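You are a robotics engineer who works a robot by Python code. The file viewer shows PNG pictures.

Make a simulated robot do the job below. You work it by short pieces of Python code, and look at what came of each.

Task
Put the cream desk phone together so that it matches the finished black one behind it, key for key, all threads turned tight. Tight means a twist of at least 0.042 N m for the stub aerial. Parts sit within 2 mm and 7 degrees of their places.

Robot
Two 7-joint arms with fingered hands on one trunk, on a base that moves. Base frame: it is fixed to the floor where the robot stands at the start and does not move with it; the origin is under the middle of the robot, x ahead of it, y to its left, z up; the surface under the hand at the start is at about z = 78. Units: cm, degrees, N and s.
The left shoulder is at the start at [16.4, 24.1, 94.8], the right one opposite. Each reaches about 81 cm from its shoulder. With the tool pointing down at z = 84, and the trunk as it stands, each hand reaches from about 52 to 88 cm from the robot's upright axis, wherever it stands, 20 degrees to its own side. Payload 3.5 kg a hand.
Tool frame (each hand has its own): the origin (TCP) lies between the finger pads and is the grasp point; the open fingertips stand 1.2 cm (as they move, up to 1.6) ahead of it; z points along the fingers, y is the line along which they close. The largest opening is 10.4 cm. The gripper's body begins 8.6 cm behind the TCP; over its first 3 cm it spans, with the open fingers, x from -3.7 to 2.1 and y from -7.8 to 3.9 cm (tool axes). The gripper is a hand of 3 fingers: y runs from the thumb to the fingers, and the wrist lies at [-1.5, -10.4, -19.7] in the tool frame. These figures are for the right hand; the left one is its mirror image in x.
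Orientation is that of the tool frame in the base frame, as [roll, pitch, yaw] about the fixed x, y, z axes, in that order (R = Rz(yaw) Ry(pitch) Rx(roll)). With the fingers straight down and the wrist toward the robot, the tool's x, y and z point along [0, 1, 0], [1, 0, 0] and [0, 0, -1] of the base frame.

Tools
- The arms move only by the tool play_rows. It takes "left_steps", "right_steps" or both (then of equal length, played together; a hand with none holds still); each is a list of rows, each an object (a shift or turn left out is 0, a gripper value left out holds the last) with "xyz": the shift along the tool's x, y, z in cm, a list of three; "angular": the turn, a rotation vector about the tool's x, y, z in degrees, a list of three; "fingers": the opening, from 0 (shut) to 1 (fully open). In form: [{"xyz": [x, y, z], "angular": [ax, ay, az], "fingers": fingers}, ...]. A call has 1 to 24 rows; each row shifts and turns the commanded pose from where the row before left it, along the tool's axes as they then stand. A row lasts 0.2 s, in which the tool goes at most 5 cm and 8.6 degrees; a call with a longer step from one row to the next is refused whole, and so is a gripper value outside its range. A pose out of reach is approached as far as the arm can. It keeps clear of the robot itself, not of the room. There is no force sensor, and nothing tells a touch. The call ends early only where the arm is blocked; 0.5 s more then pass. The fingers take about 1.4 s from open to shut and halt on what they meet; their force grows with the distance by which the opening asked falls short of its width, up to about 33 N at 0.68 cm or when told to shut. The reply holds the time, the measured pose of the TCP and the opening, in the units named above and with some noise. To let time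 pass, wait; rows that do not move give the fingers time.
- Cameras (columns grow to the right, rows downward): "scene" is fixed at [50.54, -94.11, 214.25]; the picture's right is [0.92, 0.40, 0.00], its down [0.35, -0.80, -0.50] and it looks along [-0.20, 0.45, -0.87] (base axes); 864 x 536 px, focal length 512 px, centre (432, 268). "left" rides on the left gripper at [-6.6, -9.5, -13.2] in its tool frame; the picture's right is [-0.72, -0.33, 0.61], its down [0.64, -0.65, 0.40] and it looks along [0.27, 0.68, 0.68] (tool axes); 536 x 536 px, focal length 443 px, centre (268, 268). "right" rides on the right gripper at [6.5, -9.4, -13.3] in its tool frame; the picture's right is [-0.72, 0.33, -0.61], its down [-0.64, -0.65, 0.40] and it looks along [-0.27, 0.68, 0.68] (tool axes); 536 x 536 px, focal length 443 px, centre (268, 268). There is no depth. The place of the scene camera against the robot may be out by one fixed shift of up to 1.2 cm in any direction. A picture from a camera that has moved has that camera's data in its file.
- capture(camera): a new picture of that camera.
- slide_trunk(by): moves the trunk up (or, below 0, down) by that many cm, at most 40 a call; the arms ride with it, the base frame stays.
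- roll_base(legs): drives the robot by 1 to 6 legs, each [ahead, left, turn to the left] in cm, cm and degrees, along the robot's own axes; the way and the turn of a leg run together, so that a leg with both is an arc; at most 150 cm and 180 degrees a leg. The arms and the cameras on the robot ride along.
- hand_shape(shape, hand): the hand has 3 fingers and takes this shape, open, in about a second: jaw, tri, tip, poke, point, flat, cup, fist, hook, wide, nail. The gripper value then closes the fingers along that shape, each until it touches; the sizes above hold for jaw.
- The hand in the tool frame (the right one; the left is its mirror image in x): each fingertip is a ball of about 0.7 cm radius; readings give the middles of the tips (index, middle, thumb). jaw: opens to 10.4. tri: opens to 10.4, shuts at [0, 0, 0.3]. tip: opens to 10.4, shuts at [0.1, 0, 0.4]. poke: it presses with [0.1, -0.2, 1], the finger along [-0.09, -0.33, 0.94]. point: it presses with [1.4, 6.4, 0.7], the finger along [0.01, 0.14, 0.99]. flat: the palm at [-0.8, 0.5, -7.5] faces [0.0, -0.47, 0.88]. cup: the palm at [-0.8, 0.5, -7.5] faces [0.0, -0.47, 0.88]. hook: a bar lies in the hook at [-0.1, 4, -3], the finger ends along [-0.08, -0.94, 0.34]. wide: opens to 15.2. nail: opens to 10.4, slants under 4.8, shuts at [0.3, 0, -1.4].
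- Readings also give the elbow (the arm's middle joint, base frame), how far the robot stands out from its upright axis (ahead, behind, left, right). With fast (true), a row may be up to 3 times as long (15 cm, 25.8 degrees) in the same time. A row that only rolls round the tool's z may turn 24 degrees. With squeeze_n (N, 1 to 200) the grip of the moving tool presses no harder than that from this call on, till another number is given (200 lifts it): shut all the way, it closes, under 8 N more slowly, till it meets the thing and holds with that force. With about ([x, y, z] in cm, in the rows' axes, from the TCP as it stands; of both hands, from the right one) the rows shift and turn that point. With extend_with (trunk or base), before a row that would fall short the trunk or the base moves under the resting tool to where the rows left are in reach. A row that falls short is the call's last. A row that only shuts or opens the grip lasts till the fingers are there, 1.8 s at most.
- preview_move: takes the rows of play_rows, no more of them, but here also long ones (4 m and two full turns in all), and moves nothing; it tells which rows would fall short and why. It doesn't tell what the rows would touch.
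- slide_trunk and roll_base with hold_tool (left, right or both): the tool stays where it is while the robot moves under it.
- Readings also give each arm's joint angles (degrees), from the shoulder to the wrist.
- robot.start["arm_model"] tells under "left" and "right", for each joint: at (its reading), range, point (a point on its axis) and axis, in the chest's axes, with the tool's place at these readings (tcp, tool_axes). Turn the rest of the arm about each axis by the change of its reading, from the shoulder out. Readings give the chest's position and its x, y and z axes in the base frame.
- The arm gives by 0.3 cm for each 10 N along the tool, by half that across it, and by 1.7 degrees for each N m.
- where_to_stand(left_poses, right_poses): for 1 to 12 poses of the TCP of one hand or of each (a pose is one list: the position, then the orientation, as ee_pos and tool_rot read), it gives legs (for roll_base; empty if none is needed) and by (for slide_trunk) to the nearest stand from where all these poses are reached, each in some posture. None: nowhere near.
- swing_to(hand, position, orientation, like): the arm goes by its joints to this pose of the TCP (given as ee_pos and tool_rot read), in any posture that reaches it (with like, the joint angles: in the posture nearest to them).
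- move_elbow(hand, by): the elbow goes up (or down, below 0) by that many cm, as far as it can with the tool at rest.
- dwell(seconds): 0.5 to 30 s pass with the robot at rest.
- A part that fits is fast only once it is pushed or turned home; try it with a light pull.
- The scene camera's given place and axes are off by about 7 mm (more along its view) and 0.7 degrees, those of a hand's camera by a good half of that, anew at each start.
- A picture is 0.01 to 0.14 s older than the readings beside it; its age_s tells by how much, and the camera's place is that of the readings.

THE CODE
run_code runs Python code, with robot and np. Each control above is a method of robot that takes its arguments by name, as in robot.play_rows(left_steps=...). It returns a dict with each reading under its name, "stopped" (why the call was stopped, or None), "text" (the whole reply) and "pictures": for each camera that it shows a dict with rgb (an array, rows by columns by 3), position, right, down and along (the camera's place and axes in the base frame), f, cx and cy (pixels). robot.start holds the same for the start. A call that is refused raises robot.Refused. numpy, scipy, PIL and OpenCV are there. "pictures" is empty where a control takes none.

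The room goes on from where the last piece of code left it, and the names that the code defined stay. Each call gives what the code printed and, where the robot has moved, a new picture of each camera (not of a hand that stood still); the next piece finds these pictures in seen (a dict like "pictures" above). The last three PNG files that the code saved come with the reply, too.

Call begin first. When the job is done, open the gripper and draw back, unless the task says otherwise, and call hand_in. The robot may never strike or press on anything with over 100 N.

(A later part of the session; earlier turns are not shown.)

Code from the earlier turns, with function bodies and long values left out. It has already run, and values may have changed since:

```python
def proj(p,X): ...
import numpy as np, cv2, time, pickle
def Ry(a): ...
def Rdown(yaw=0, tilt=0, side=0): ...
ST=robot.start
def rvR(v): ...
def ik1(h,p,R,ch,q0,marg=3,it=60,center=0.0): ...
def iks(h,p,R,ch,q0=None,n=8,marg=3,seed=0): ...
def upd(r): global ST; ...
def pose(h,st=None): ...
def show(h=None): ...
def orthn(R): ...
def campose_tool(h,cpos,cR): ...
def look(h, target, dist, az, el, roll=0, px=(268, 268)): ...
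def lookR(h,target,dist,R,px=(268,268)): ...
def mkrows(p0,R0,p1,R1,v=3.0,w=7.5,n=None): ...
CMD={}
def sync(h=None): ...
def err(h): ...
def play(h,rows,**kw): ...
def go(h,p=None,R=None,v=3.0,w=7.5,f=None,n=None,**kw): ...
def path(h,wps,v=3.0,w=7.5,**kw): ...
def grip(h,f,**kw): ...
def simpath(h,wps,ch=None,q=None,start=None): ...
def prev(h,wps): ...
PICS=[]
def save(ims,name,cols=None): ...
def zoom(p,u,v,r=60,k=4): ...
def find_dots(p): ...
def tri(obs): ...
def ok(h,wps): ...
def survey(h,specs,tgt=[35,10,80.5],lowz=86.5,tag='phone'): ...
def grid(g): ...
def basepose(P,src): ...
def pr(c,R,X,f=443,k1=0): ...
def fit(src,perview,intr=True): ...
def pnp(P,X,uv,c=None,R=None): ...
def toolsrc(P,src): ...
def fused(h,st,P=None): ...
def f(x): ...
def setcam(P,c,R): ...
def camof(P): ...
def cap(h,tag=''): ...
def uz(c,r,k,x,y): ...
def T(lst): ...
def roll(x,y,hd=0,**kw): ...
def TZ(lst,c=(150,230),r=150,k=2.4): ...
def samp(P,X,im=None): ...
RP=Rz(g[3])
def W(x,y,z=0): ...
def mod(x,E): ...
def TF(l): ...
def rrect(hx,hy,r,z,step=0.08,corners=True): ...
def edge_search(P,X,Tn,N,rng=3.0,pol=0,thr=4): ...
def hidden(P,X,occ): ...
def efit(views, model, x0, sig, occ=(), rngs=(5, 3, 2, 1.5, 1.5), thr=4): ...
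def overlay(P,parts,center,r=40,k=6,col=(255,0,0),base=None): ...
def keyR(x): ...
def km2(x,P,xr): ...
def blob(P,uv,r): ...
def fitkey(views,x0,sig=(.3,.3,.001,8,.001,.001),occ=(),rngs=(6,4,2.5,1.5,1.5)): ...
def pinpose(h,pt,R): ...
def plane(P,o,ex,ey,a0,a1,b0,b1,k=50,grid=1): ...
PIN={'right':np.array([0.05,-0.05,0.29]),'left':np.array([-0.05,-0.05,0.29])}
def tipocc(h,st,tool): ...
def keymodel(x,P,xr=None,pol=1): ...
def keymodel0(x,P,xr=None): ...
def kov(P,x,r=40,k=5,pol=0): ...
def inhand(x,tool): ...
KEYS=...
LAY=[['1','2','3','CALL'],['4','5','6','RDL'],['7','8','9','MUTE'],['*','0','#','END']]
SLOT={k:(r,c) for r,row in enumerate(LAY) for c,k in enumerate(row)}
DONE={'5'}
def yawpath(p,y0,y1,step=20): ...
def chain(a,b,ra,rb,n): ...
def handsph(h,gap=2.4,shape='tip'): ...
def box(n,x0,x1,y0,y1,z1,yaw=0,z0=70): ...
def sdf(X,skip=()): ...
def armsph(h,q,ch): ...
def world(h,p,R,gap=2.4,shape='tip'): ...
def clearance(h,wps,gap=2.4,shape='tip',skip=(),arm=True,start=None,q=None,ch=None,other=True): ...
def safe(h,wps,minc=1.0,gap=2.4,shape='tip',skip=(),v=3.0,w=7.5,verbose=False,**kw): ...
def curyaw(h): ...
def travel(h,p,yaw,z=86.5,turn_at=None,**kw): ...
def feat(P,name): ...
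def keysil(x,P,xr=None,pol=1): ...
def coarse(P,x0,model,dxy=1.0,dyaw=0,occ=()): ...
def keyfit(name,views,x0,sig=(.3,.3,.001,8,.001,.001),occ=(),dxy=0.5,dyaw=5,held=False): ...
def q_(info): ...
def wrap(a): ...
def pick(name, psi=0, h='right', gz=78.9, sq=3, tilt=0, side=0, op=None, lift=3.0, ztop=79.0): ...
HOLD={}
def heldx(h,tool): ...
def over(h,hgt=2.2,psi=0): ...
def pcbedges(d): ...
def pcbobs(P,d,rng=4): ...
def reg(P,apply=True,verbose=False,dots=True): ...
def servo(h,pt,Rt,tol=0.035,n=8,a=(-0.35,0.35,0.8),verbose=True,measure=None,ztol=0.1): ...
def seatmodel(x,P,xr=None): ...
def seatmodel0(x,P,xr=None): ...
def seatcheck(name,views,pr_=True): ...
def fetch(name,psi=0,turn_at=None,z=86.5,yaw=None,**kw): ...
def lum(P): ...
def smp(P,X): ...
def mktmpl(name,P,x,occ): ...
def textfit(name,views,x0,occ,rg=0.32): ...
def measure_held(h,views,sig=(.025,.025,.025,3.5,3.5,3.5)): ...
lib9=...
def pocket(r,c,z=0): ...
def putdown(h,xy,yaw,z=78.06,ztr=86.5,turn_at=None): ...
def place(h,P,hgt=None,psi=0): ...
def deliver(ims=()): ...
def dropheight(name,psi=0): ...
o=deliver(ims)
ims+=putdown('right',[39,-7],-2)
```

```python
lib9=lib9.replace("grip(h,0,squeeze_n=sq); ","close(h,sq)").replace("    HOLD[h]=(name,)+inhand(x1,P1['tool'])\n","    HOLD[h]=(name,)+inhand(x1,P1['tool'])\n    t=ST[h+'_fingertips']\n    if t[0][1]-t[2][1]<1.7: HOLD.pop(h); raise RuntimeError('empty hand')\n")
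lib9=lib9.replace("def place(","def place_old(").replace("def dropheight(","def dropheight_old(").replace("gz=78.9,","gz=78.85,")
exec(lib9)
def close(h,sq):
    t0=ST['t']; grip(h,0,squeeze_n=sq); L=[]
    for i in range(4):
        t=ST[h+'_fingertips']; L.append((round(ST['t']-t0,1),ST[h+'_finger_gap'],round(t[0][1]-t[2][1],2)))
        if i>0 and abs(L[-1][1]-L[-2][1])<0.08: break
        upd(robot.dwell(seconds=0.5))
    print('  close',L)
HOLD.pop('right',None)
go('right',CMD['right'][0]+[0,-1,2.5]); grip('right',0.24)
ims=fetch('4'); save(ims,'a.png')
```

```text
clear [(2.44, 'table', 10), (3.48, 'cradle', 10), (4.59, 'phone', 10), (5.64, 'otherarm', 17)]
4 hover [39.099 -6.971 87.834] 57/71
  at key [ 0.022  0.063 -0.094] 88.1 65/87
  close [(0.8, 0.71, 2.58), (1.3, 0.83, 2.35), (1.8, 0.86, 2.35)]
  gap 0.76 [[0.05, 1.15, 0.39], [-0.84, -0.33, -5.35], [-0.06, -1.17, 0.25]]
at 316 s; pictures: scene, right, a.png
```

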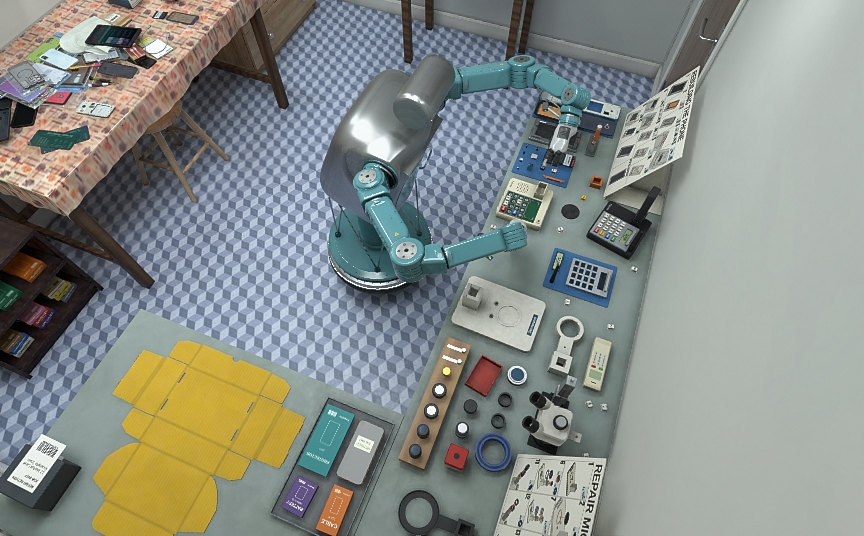

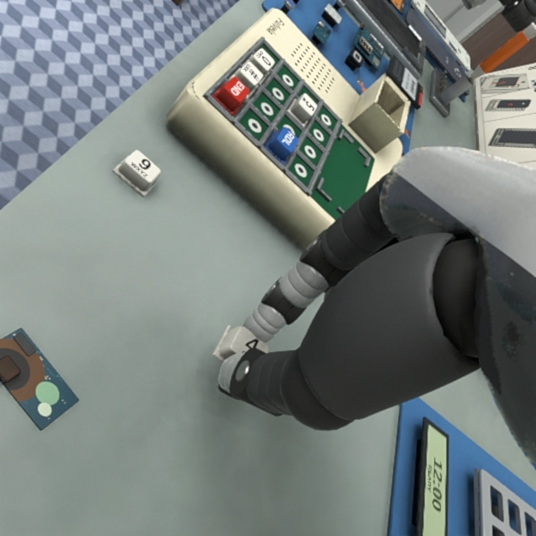

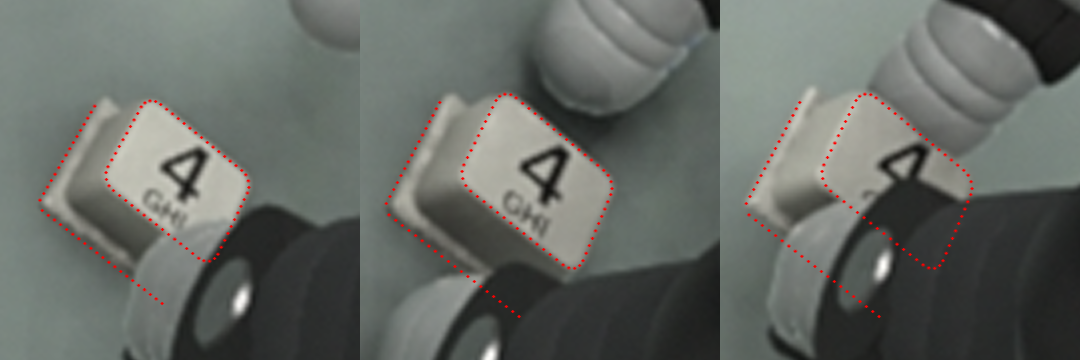

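```python
o=deliver(); save(o,'a.png')
```

```text
reg (45, 1, 28, [0.1, -0.03, -0.02], 0.28) (45, 0, 31, [0.04, -0.01, 0.01], 0.33)
  held [ 0.088 -0.033  1.132] shift [-0.08  0.03  0.1 ] text-edge [ 0.04  0.03 -0.01] [0.8, 0.77] rot [ 1.4 -1.7 -0.8] 71/105
  servo [[0.04, 0.13, 0.05], [0.03, -0.03, -0.16], [-0.01, 0.0, -0.04]] (45, 1, 17, [0.02, 0.04, -0.0], 0.32)
  held [ 0.105 -0.001  1.148] shift [ 0.01  0.   -0.02] text-edge [ 0.03  0.03 -0.02] [0.81, 0.78] rot [ 2.2 -2.9 -0.1] 83/105
  bottom [0.038 0.019 0.441] [ 0.5 -1.   1.1]
  seat 4 [-0.009 -0.019  0.99 ] [-1.2  0.3 -2.6] 110/124
at 327 s; pictures: scene, right, a.png
```

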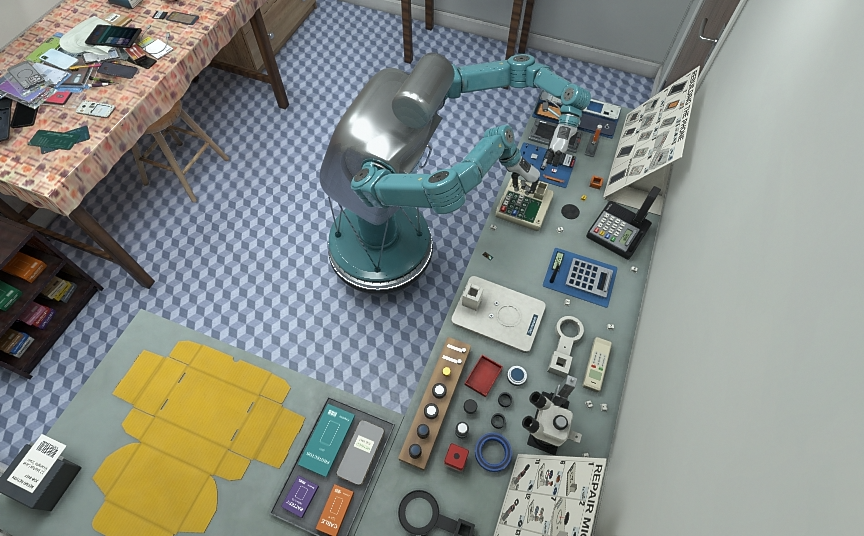

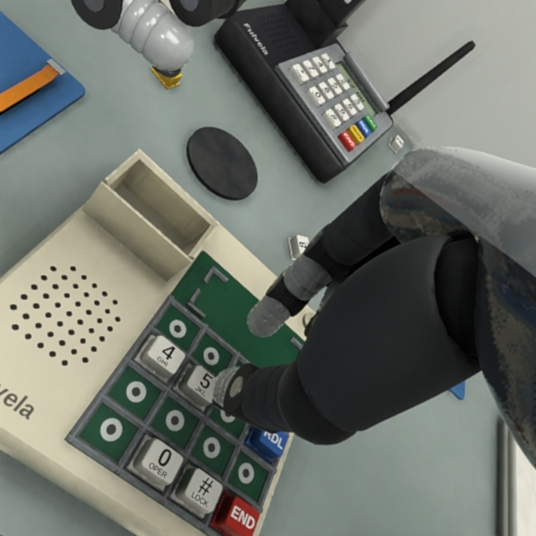

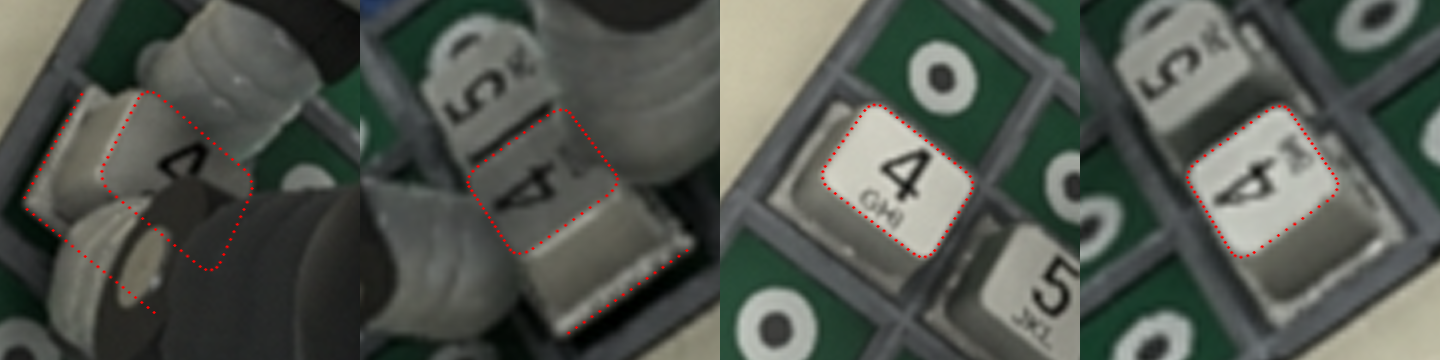

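```python
def dropheight(name,psi=0):
    r,c=SLOT[name]; _,kb,kR=HOLD['right']; hh=0.42
    for (a,b),tip,rad in(((r-1,c),[.1,1.1,.42],.68),((r+1,c),[0,-1.23,.3],.78)):
        if 0<=a<4 and LAY[a][b] in DONE: hh=max(hh,1.0-((kR.T@(np.array(tip)-kb))[2]-rad))
    print('  drop',round(hh,2)); return hh
ims=fetch('8',turn_at=[46,0]); travel('right',[46,0,86.5],0,turn_at=[46,0]); o=deliver(ims); save(o,'a.png')
```

```text
clear [(2.44, 'table', 10), (3.69, 'cradle', 10), (3.69, 'phone', 11), (5.69, 'otherarm', 18)]
Traceback (most recent call last):
  File "code50", line 7, in <module>
    ims=fetch('8',turn_at=[46,0]); travel('right',[46,0,86.5],0,turn_at=[46,0]); o=deliver(ims); save(o,'a.png')
  File "code41", line 4, in fetch
    travel('right',pinpose('right',[k[0],k[1],81.2],Rdown(y)),y,z=z,turn_at=turn_at,verbose=True)
    ~~~~~~^^^^^^^^^^^^^^^^^^^^^^^^^^^^^^^^^^^^^^^^^^^^^^^^^^^^^^^^^^^^^^^^^^^^^^^^^^^^^^^^^^^^^^^
RuntimeError: right hand would fall short: row 12, 13, 14 (row 12: the arm is stretched; short by 0.2 cm and 7.0 degrees; no clear posture reaches the last pose from here; it does with the base 20.0 cm ahead and 0.0 to the left; with extend_with the robot looks for a place from which the rows are in reach)
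right fingertips at the last pose, as now bent (base frame): [[50.6, 8.7, 81.1], [52.5, 7.6, 86.2], [52.7,
at 327 s; pictures: scene
```

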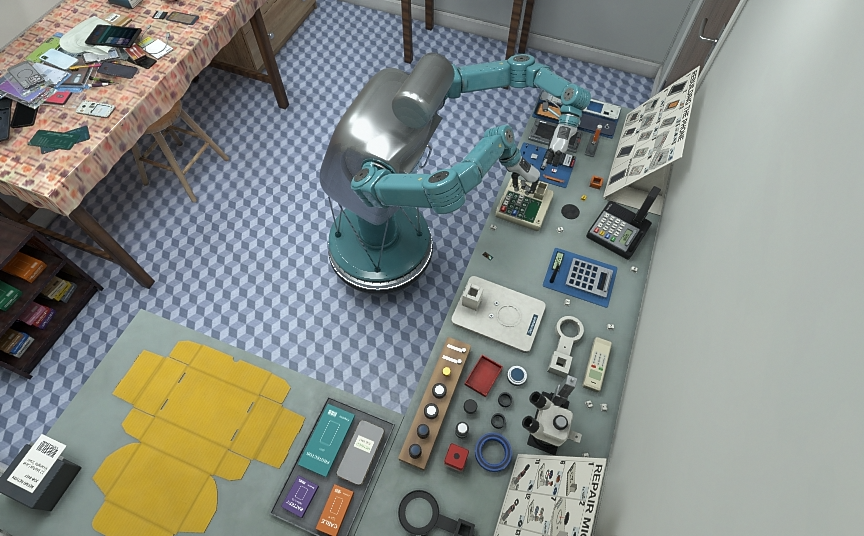

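```python
ims=fetch('8',psi=-90); ims+=putdown('right',[39,-6],-30); ims=fetch('8'); o=deliver(ims); save(o,'a.png')
```

```text
clear [(2.44, 'table', 10), (3.16, 'phone', 2), (3.57, 'cradle', 10), (4.96, 'black', 19)]
8 hover [ 51.756   7.42  127.282] 78/99
  at key [ 0.178 -0.058 -0.064] 127.3 59/92
  at key [ 0.019 -0.079 -0.083] 127.2 55/91
  close [(0.8, 1.17, 2.98), (1.3, 1.18, 2.68)]
  gap 0.94 [[0.03, 1.25, 0.52], [-0.83, -0.42, -5.26], [-0.03, -1.41, 0.29]]
  down 8 [39.038 -6.12  63.395] 51/75 [0.85]
clear [(2.44, 'table', 10), (6.78, 'phone', 13), (9.6, 'mblock', 46), (9.89, 'mbase', 2)]
8 hover [39.087 -6.04  63.039] 56/78
  at key [-0.117 -0.064  0.008] 62.6 61/91
  close [(1.6, 0.69, 2.42), (2.1, 0.69, 2.42)]
  gap 0.69 [[0.07, 1.07, 0.51], [-0.93, -0.36, -5.27], [-0.05, -1.35, 0.38]]
  reg (45, 0, 36, [0.04, 0.02, 0.03], 0.23) (45, 5, 33, [0.09, -0.05, -0.03], 0.26)
  held [ 0.169 -0.179  1.209] shift [ 0.   -0.02 -0.08] text-edge [0.03 0.01 0.  ] [0.73, 0.69] rot [3.4 1.1 1.8] 54/97
  drop 0.88
  servo [[0.04, 0.08, -0.09], [0.02, -0.07, -0.1], [0.03, 0.05, -0.1], [0.11, -0.0, -0.11], [0.03, 0.01, -0.1], [-0.05, 0.07, -0.07], [0.02, -0.01, -0.06]] (45, 0, 32, [0.05, -0.0, 0.03], 0.21)
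  held [ 0.156 -0.193  1.217] shift [-0.01  0.01 -0.01] text-edge [ 0.03  0.01 -0.03] [0.88, 0.69] rot [2.3 1.4 1.8] 66/91
  bottom [-0.031 -0.002  0.938] [-0.1  0.2 -1.2]
  seat 8 [0.023 0.013 1.009] [-1.3  0.2 -1.3] 106/124
at 368 s; pictures: scene, right, a.png
```

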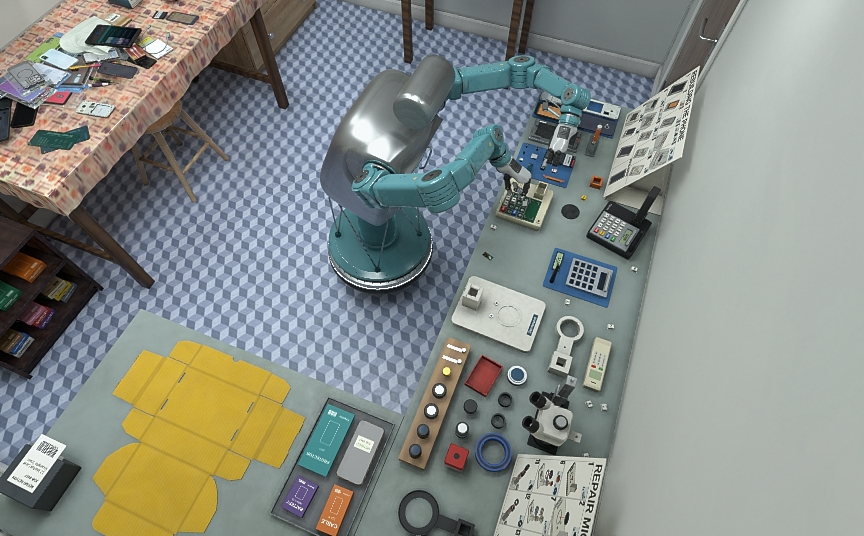

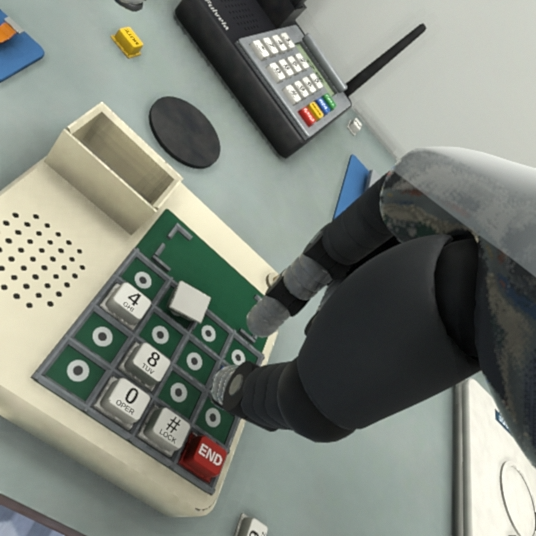

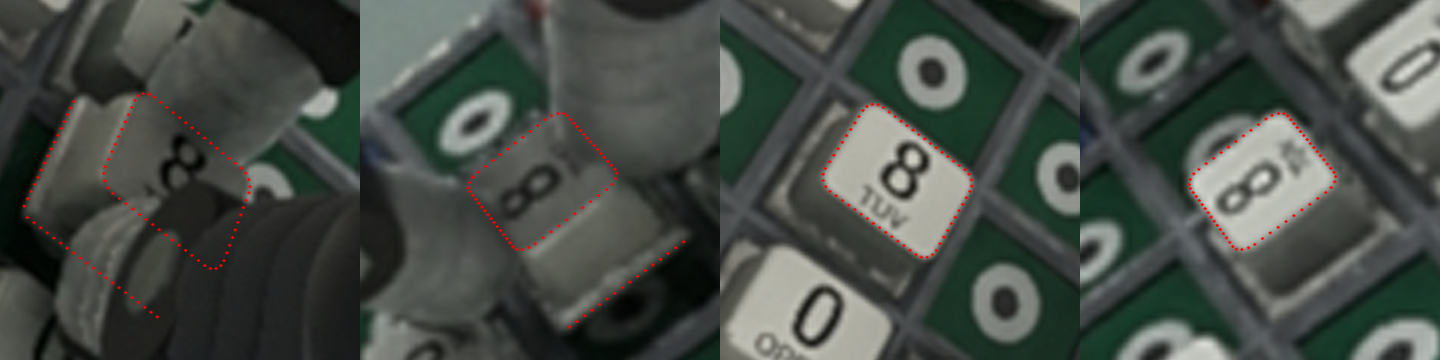

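```python
DONE.discard('5')
P2,A2=PICS[-2:]
R=Rdown(0,-15); p,R=lookR('right',pocket(1,1,1),21,R,(140,300)); print(p)
safe('right',[(p,R)],verbose=True)
P3=cap('right');reg(P3,verbose=True);A3=cap('left');reg(A3)
c=pocket(0,1,1.0)+[0.5,0,0]
for k in DONE: seatcheck(k,[P3,A3])
save([zoom(Q,*proj(Q,c),r_,k_) for Q,r_,k_ in((P2,50,5),(P3,50,5),(A3,40,6.25))],'a.png')
```

```text
[36.189  6.211 86.962]
clear [(4.34, 'phone', 10), (7.04, 'cradle', 11), (7.44, 'table', 10), (9.06, 'otherarm', 18)]
reg right (14, 9, 55, [0.04, 0.0, 0.05], 0.24)
  seat RDL [0.017 0.008 1.002] [-0.3  3.5  2.1] 84/123
  seat END [0.009 0.015 0.977] [-0.2  0.4  1.3] 71/123
  seat 0 [0.007 0.014 1.003] [-0.6  0.8 -1.8] 100/124
  seat 8 [0.029 0.    0.996] [-1.5  1.2 -1.7] 105/124
  seat 4 [-0.011 -0.027  0.987] [-1.1  0.7 -2. ] 101/124
  seat # [0.017 0.025 1.016] [ 0.2  0.1 -2.4] 101/124
at 369 s; pictures: scene, right, a.png
```

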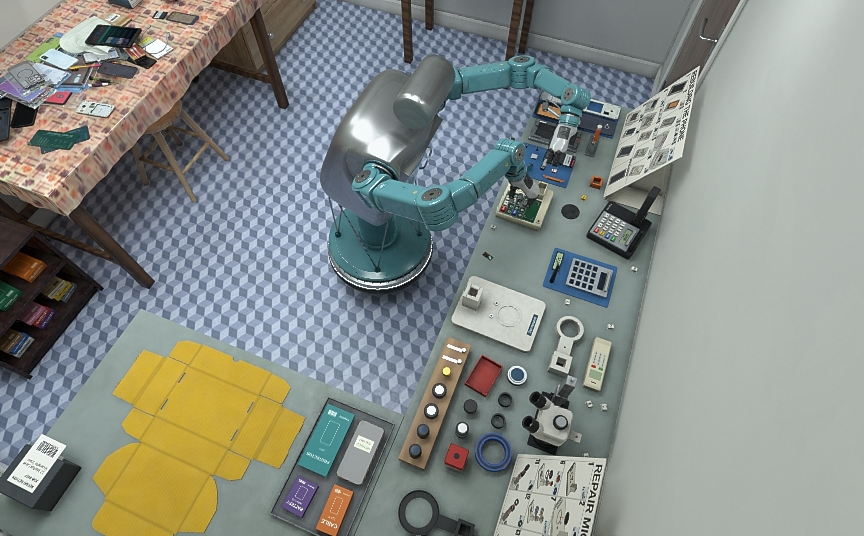

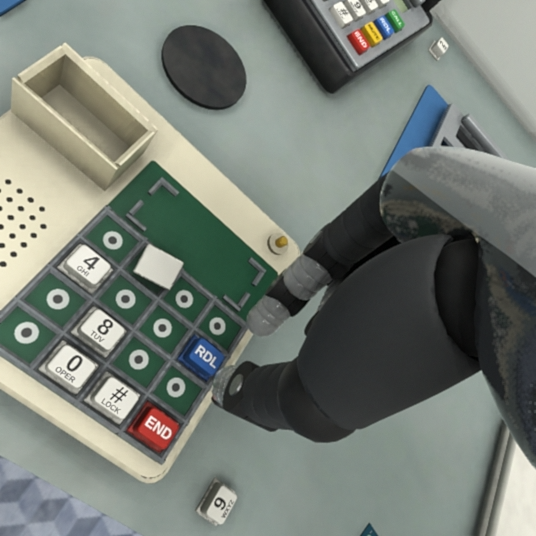

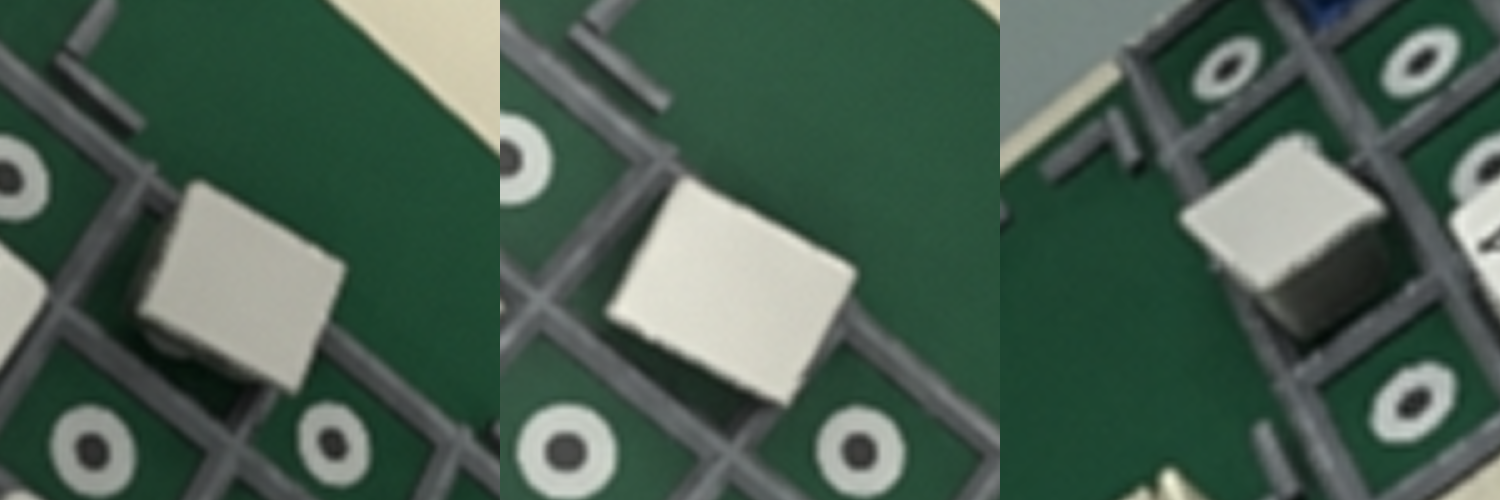

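```python
def uzc(Q,r,k,x,y):
    u,v=proj(Q,c);return (Q,u-r+x/k,v-r+y/k)
cs=[tri([uzc(P2,50,5,*a),uzc(P3,50,5,b[0]-500,b[1]),uzc(A3,40,6.25,d[0]-1000,d[1])]) for a,b,d in(((194,180),(683,176),(1256,292)),((346,267),(857,272),(1180,214)),((298,392),(785,405),(1305,140)),((138,311),(607,314),(1387,208)))]
for X,e in cs: print(X,e)
C5=np.mean([X for X,e in cs],0); d=cs[0][0]+cs[1][0]-cs[2][0]-cs[3][0]; y5=np.degrees(np.arctan2(d[1],d[0])); print(C5,y5,C5-pocket(0,1))
for sd in(50,55):
    R1=Rdown(y5,0,sd); p1=pinpose('right',C5+[0,0,-0.05],R1)
    w=[(p1+[0,-2,5],Rdown(y5,0,sd/2)),(p1+[0,0,3],R1),(p1,R1)]
    print(sd,clearance('right',w),prev('right',w)[:200])
for yw,sd,xy in((60,-75,[34,-5]),(45,-75,[34,-5]),(90,-70,[36,-5]),(75,-80,[34,-4]),(120,-70,[38,-5])):
    R2=Rdown(yw,0,sd);p2=pinpose('right',xy+[79.1],R2)
    w2=w+[(p1+[0,0,5],R1),(np.array([36,-4,88.]),Rdown(yw/2,0,0)),(p2+[0,0,7],Rdown(yw,0,sd/2)),(p2+[0,0,4],R2),(p2,R2)]
    print(yw,sd,clearance('right',w2[4:],start=(w2[3])),prev('right',w2)[:200])
```

```text
[38.78  11.375 82.297] [0.2, 0.3, 0.4]
[39.128  9.532 82.348] [0.1, 0.1, 0.1]
[37.736  9.247 81.971] [1.1, 0.4, 1.1]
[37.349 11.077 81.958] [0.2, 0.3, 0.4]
[38.248 10.308 82.143] 11.67605582530489 [ 0.041 -0.131  1.062]
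50 [(0.2, 'phone', 0), (3.3, 'table', 0), (3.83, 'cradle', 10), (5.9, 'mblock', 45)] every row is in reach
right fingertips at the last pose, as now bent (base frame): [[39.8, 10.5, 82.0], [38.9, 5.8, 84.7], [36.6, 9.8, 82.1]]
55 [(0.19, 'phone', 0), (3.29, 'table', 0), (3.83, 'cradle', 10), (4.87, 'mblock', 45)] every row is in reach
right fingertips at the last pose, as now bent (base frame): [[39.8, 10.6, 82.0], [38.9, 5.6, 84.3], [36.6, 9.8, 82.1]]
60 -75 [(0.34, 'table', 10), (1.94, 'phone', 18), (5.52, 'cradle', 10), (7.3, 'mblock', 41)] right hand would fall short: row 12, 13, 14 (row 12: joint 4 at its end (1 is at the shoulder); short by 1.0 cm and 12.0 degrees; the last pose is in reach with the trunk moved by 5.0 cm; with extend_
45 -75 [(-0.05, 'phone', 29), (0.34, 'table', 10), (5.54, 'cradle', 10), (8.91, 'mblock', 45)] right hand would fall short: row 12, 13, 14 (row 12: joint 4 at its end (1 is at the shoulder); short by 0.5 cm and 6.0 degrees; another posture of the arm reaches the last pose; with extend_with the 
90 -70 [(0.33, 'table', 10), (4.65, 'phone', 14), (5.37, 'cradle', 10), (8.42, 'mblock', 45)] right hand would fall short: row 14 (row 14: joint 4 at its end (1 is at the shoulder); short by 0.5 cm and 6.0 degrees; another posture of the arm reaches the last pose; with extend_with the robot lo
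75 -80 [(0.34, 'table', 10), (2.61, 'phone', 16), (5.38, 'cradle', 10), (8.55, 'mblock', 45)] right hand would fall short: row 13, 14, 15 (row 13: joint 4 at its end (1 is at the shoulder); short by 1.0 cm and 14.0 degrees; the last pose is in reach with the trunk moved by 5.0 cm; with extend_
120 -70 [(-2.6, 'table', 35), (-0.65, 'mblock', 34), (-0.5, 'mbase', 35), (5.18, 'phone', 0)] every row is in reach
right fingertips at the last pose, as now bent (base frame): [[37.3, -3.7, 79.2], [34.4, -7.6, 81.7], [38.9, -6.6, 79.2]]
at 369 s; pictures: scene
```

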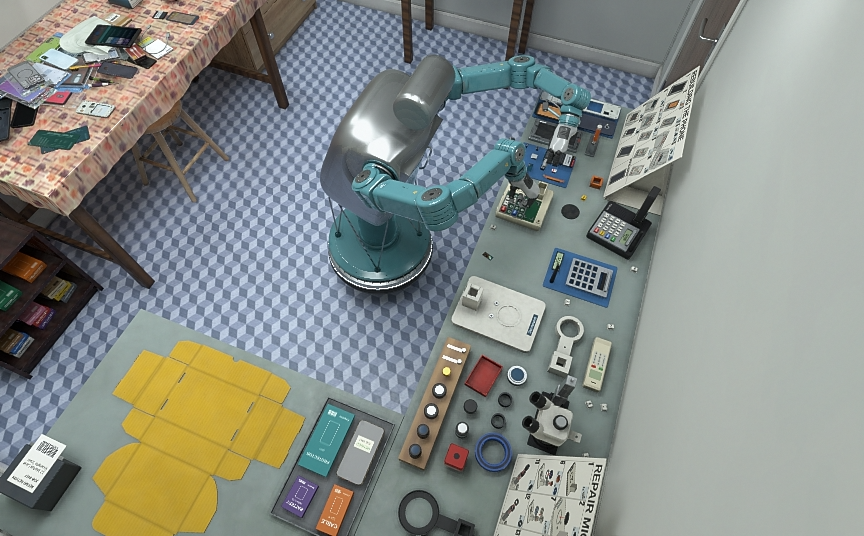

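```python
R1=Rdown(y5,10,55); t1=C5+[0,0,-0.06]; p1=pinpose('right',t1,R1)
grip('right',0.26)
safe('right',[(p1+[0,-2,5],Rdown(y5,5,28)),(p1+[0,0,2],R1)],verbose=True)
P=cap('right');reg(P,verbose=True);bias=P['tool'][0]-CMD['right'][0];print(bias)
go('right',p1-bias+[0,0,0.03],v=0.6)
P=cap('right');reg(P,verbose=True);A=cap('left');reg(A)
tp,tR=P['tool'];T_=np.array(ST['right_fingertips']);print(tp+tR@PIN['right']-t1,tp+T_@tR.T)
save([zoom(P,*proj(P,t1),60,5),zoom(A,*proj(A,t1),50,6)],'a.png')
```

```text
clear [(1.85, 'phone', 0), (3.84, 'cradle', 10), (4.95, 'table', 0), (5.38, 'mblock', 45)]
reg right (45, 3, 25, [0.01, 0.06, 0.1], 0.26)
[-0.074  0.017  0.167]
reg right (45, 3, 19, [0.01, 0.0, 0.05], 0.36)
[-0.066 -0.112  0.189] [[40.186 10.652 82.538]
 [38.526  5.656 84.318]
 [36.261  9.848 82.048]]
at 373 s; pictures: scene, right, a.png
```

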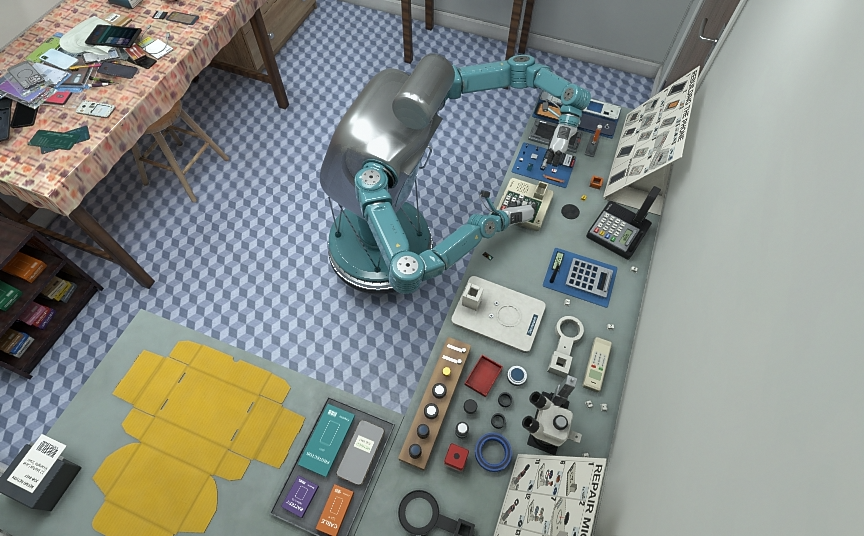

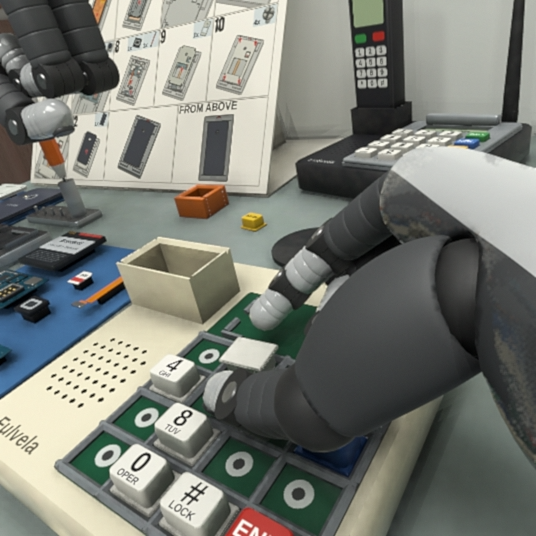

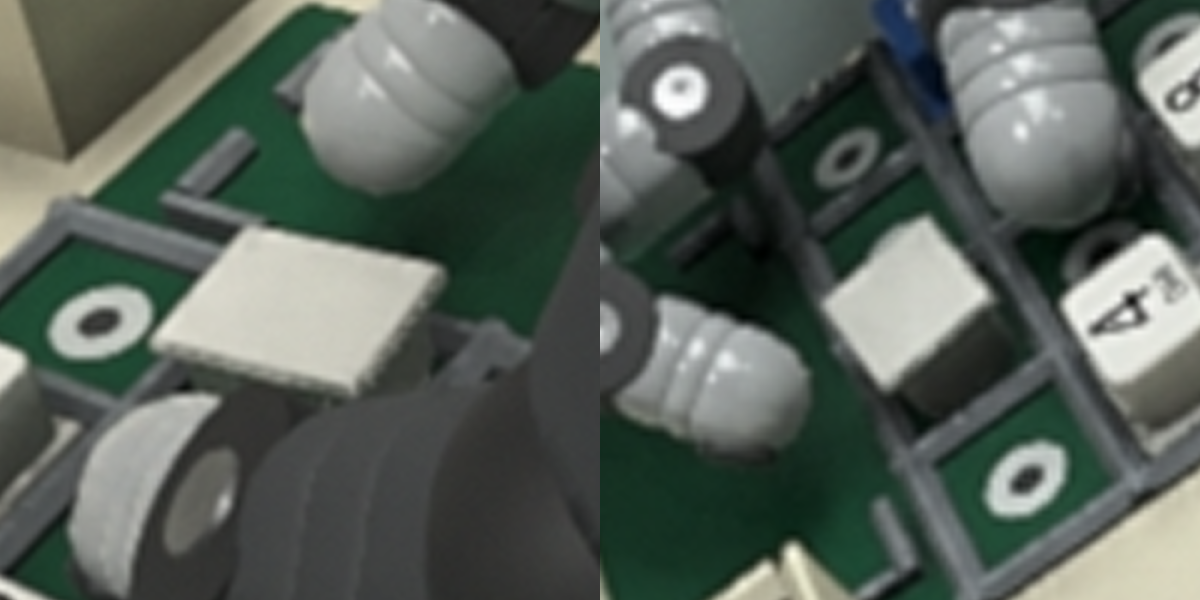

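```python
go('right',CMD['right'][0]+[0.08,0.1,-0.16],v=0.6)
P=cap('right');reg(P);tp,tR=P['tool'];print(tp+tR@PIN['right']-t1)
close('right',4)
go('right',CMD['right'][0]+[0,0,1.5],v=0.5); go('right',CMD['right'][0]+[0,0,2.5],v=1.2)
P=cap('right');reg(P);A=cap('left');reg(A);tp=P['tool'][0];print(ST['right_finger_gap'],ST['right_fingertips'])
save([zoom(P,*proj(P,tp),60,5),zoom(A,*proj(A,tp),50,6)],'a.png')
```

```text
[ 0.08  -0.029  0.187]
  close [(1.4, 0.59, 2.55), (1.9, 0.57, 2.53)]
0.03 [[0.06, 0.43, 0.32], [-0.88, -0.21, -5.0], [-0.01, -0.7, 0.43]]
at 380 s; pictures: scene, right, a.png
```

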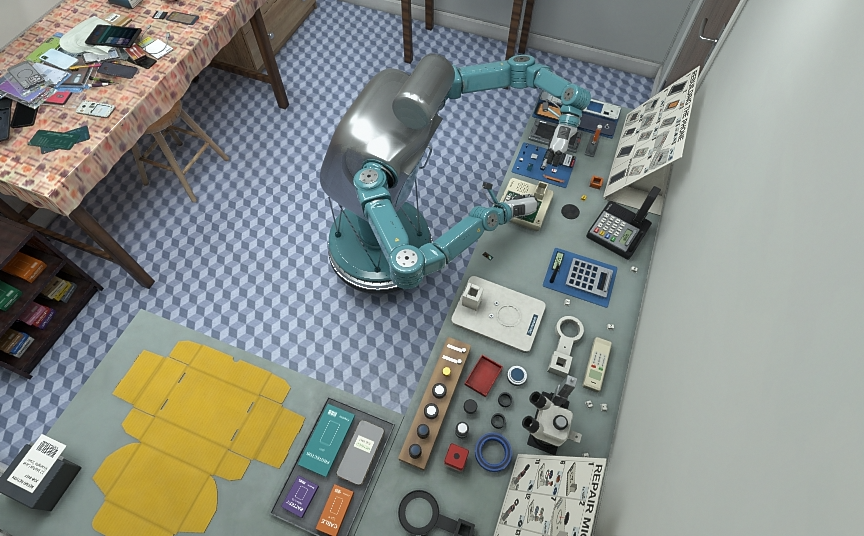

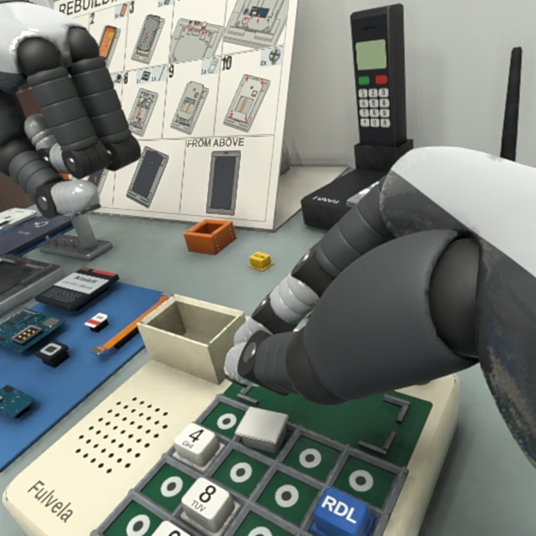

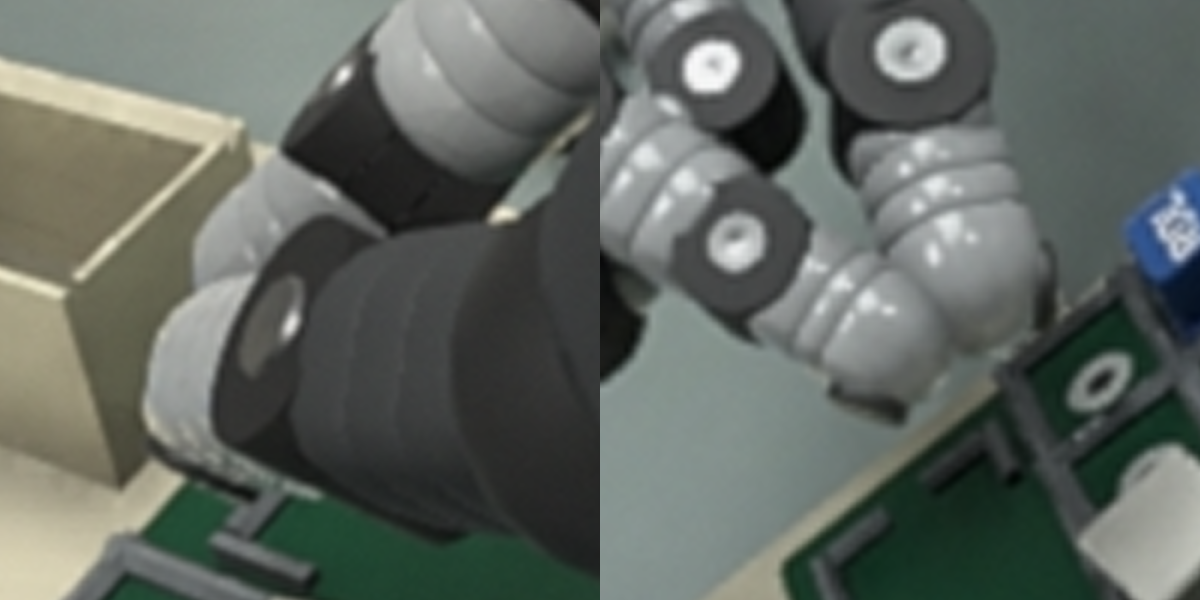

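```python
FLG=rrect(0.75,0.95,0,0)
def flmodel(x,P,xr=None):
    R=keyR(x); return [(x[:3]+FLG[0]@R.T,FLG[1]@R.T,FLG[2]@R.T,1)]
grip('right',0.26)
R1=Rdown(5); safe('right',[(CMD['right'][0]+[0,0,1],None),(pinpose('right',[38.2,10.4,84.3],R1),R1)],verbose=True)
P=cap('right');reg(P);A=cap('left');reg(A);occ=tipocc('right',ST,P['tool'])
x=coarse(P,np.r_[pocket(0,1,1.0),5,0,0],flmodel,0.4,10,occ);x,info=efit([P,A],flmodel,x,(.3,.3,.2,8,8,8),occ,(3,2,1.5,1.5));print(x,x[:3]-pocket(0,1),q_(info))
save([overlay(Q,[flmodel(x,Q)[0][0]],x[:3],r_,k_) for Q,r_,k_ in((P,45,5),(A,30,7.5))],'a.png')
```

```text
clear [(2.44, 'phone', 10), (3.76, 'cradle', 13), (5.54, 'table', 10), (6.09, 'otherarm', 29)]
[38.186 10.475 82.079 10.112  2.927 -1.201] [-0.021  0.036  0.998] 97/131
at 389 s; pictures: scene, right, a.png
```

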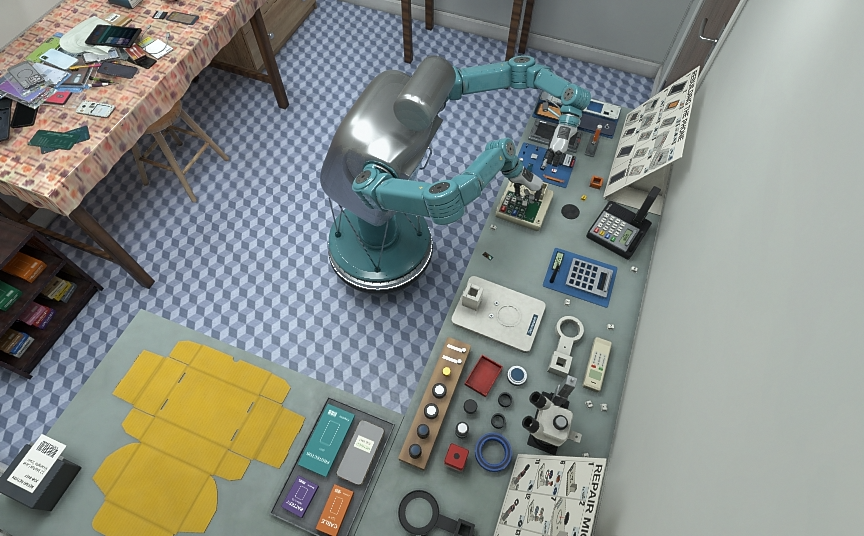

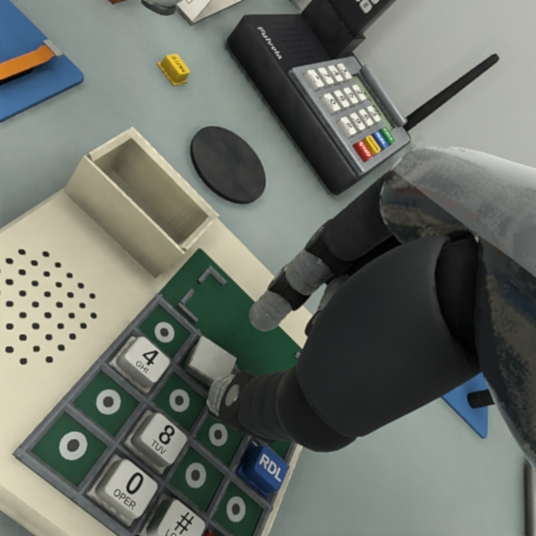

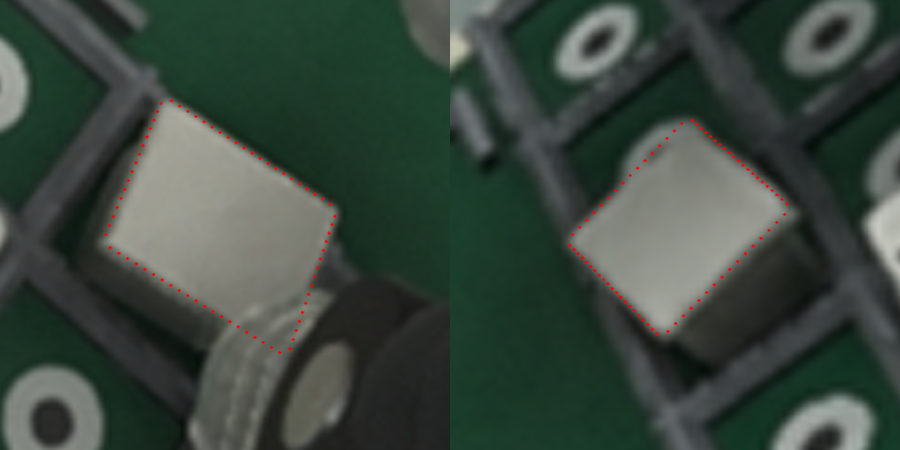

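```python
R1=Rdown(x[3]-2,2.5); t1=np.r_[x[:2],81.95]; p1=pinpose('right',t1,R1); grip('right',0.23)
bias=P['tool'][0]-CMD['right'][0]
path('right',[(p1-bias+[0,0,1.2],R1,1.5),(p1-bias-[0,0,0.08],R1,0.6)])
P=cap('right');reg(P);tp,tR=P['tool'];e=t1-(tp+tR@PIN['right']);print(e)
if abs(e).max()>0.1:
    c_=CMD['right'][0]+e*0.8; path('right',[(c_+[0,0,0.8],None),(c_,None,0.4)]);P=cap('right');reg(P);tp,tR=P['tool'];print(t1-(tp+tR@PIN['right']))
close('right',3)
P1=cap('right');A1=cap('left')
go('right',CMD['right'][0]+[0,0,1.5],v=0.4); print(ST['right_finger_gap'],ST['right_fingertips'])
P=cap('right');reg(P);A=cap('left');reg(A);tp=P['tool'][0]
save([zoom(P1,*proj(P1,t1),50,4),zoom(A1,*proj(A1,t1),40,5),zoom(P,*proj(P,tp),50,4),zoom(A,*proj(A,tp),40,5)],'a.png')
```

```text
[-0.009 -0.021 -0.094]
  close [(1.2, 0.85, 2.63), (1.7, 0.94, 2.66), (2.2, 0.94, 2.66)]
0.94 [[0.08, 0.94, 0.37], [-0.95, -0.26, -5.14], [-0.02, -1.55, 0.29]]
at 394 s; pictures: scene, right, a.png
```

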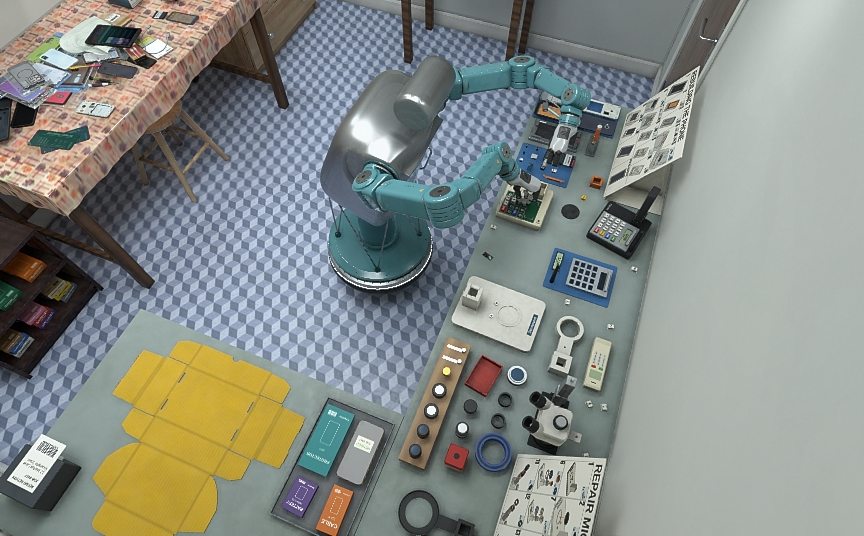

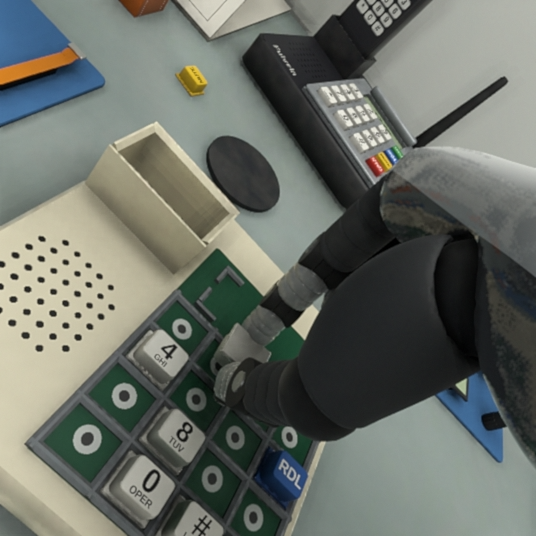

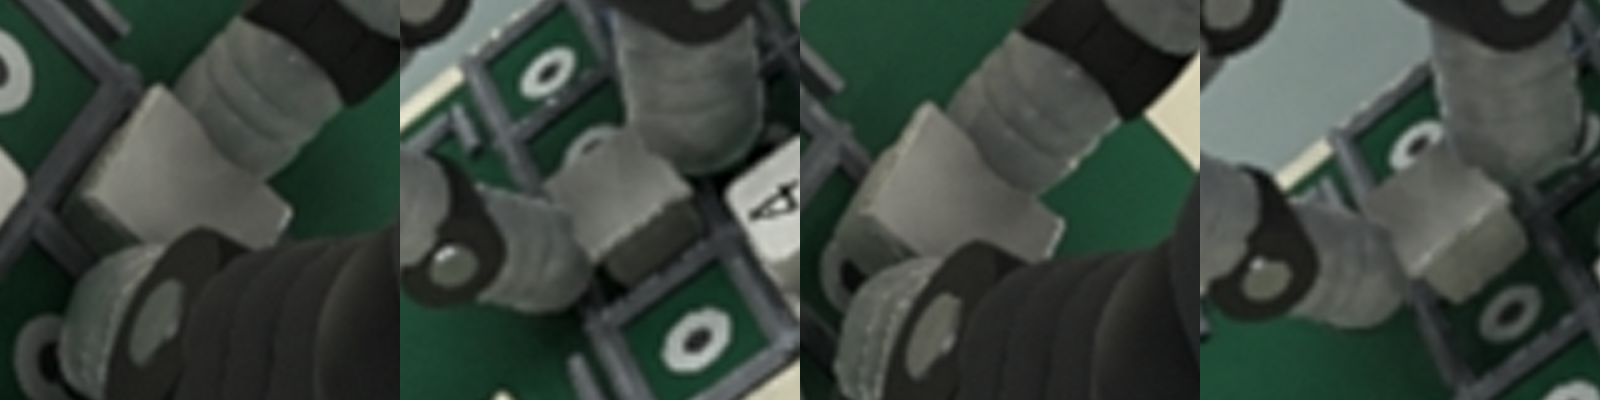

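```python
go('right',CMD['right'][0]+[0,0,3],v=1.2)
for yw,sd,xy in((0,70,[38,-1.5]),(-20,70,[38,-1.5]),(-35,70,[37,-2.5]),(90,-72,[40,-5]),(80,-72,[39,-5])):
    R2=Rdown(yw,0,sd);p2=pinpose('right',xy+[79.25],R2)
    w2=[(np.r_[xy,87.],Rdown(yw)),(p2+[0,0,6],Rdown(yw,0,sd/2)),(p2+[0,0,4],R2),(p2,R2)]
    print(yw,sd,clearance('right',w2,gap=1.4),prev('right',w2)[:130])
```

```text
0 70 [(-0.37, 'mblock', 34), (0.03, 'table', 19), (0.29, 'mbase', 33), (4.5, 'phone', 0)] every row is in reach
right fingertips at the last pose, as now bent (base frame): [[39.1, -1.5, 79.3], [37.8, -7.1, 80.3], [36.5,
-20 70 [(0.03, 'table', 19), (4.3, 'phone', 0), (4.72, 'mbase', 33), (5.25, 'cradle', 10)] every row is in reach
right fingertips at the last pose, as now bent (base frame): [[39.1, -1.9, 79.3], [35.9, -6.7, 80.3], [36.6,
-35 70 [(0.03, 'table', 19), (4.5, 'phone', 0), (5.4, 'cradle', 10), (6.31, 'mbase', 25)] right hand would fall short: row 6, 7 (row 6: joint 4 at its end (1 is at the shoulder); short by 1.0 cm and 18.0 degrees; another
90 -72 [(0.48, 'table', 10), (4.48, 'phone', 0), (4.81, 'cradle', 10), (5.91, 'mbase', 35)] every row is in reach
right fingertips at the last pose, as now bent (base frame): [[40.1, -4.1, 79.2], [35.1, -5.4, 81.9], [40.1,
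80 -72 [(0.48, 'table', 10), (3.67, 'phone', 29), (5.0, 'cradle', 10), (6.97, 'otherarm', 17)] every row is in reach
right fingertips at the last pose, as now bent (base frame): [[39.3, -4.1, 79.2], [34.1, -4.5, 81.9], [38.8,
at 395 s; pictures: scene, right
```

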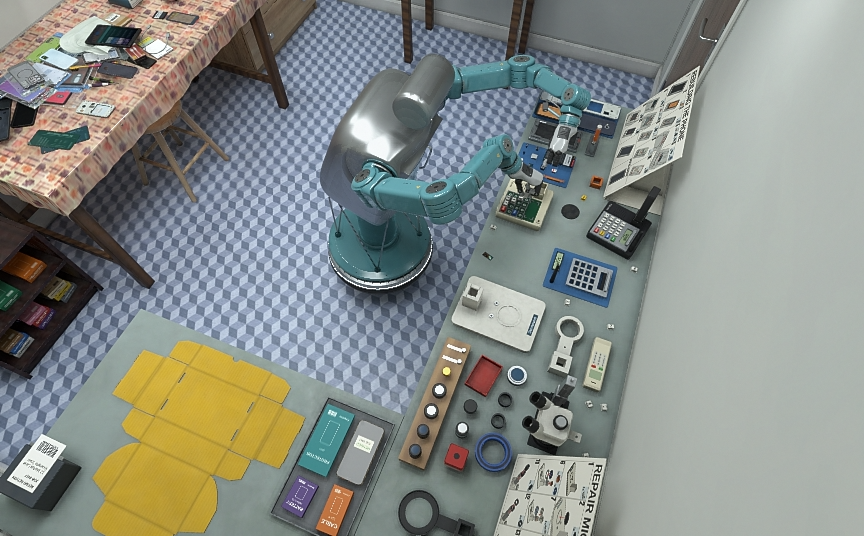

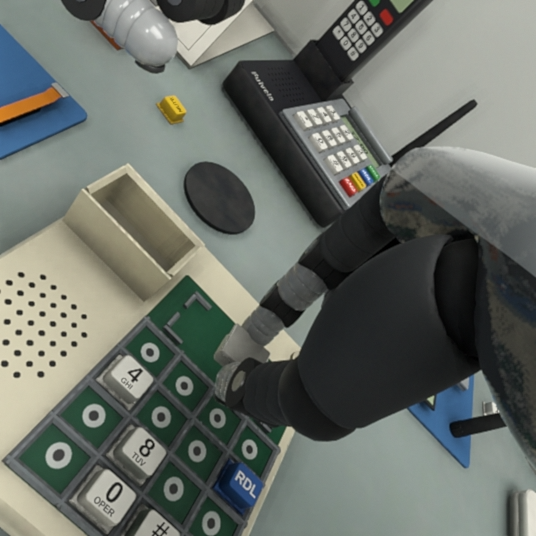

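```python
def tiltdown(xy,z,yw=90,sd=-72,op=0.26):
    R2=Rdown(yw,0,sd);p2=pinpose('right',list(xy)+[z],R2)
    travel('right',np.r_[xy,87.],yw,gap=1.4)
    safe('right',[(p2+[0,0,6],Rdown(yw,0,sd/2)),(p2+[0,0,4],R2),(p2+[0,0,1.5],R2)],gap=1.4,verbose=True)
    P=cap('right');bias=P['tool'][0]-CMD['right'][0]
    go('right',p2-bias,v=0.5); P1=cap('right'); print(P1['tool'][0]-p2)
    grip('right',op); P2=cap('right')
    safe('right',[(p2+[-0.5,0,3],R2,1.0),(p2+[0,0,6],Rdown(yw,0,sd/2)),(pinpose('right',list(xy)+[83.5],Rdown(yw)),Rdown(yw))],minc=0.2)
    P3=cap('right')
    return [zoom(Q,*proj(Q,np.r_[xy,78.8]),50,4) for Q in(P1,P2,P3)]
save(tiltdown([39,-6.5],79.2),'a.png')
```

```text
clear [(1.93, 'table', 10), (6.08, 'mbase', 35), (6.5, 'phone', 14), (7.87, 'mblock', 33)]
[-0.013  0.081 -0.023]
at 407 s; pictures: scene, right, a.png
```

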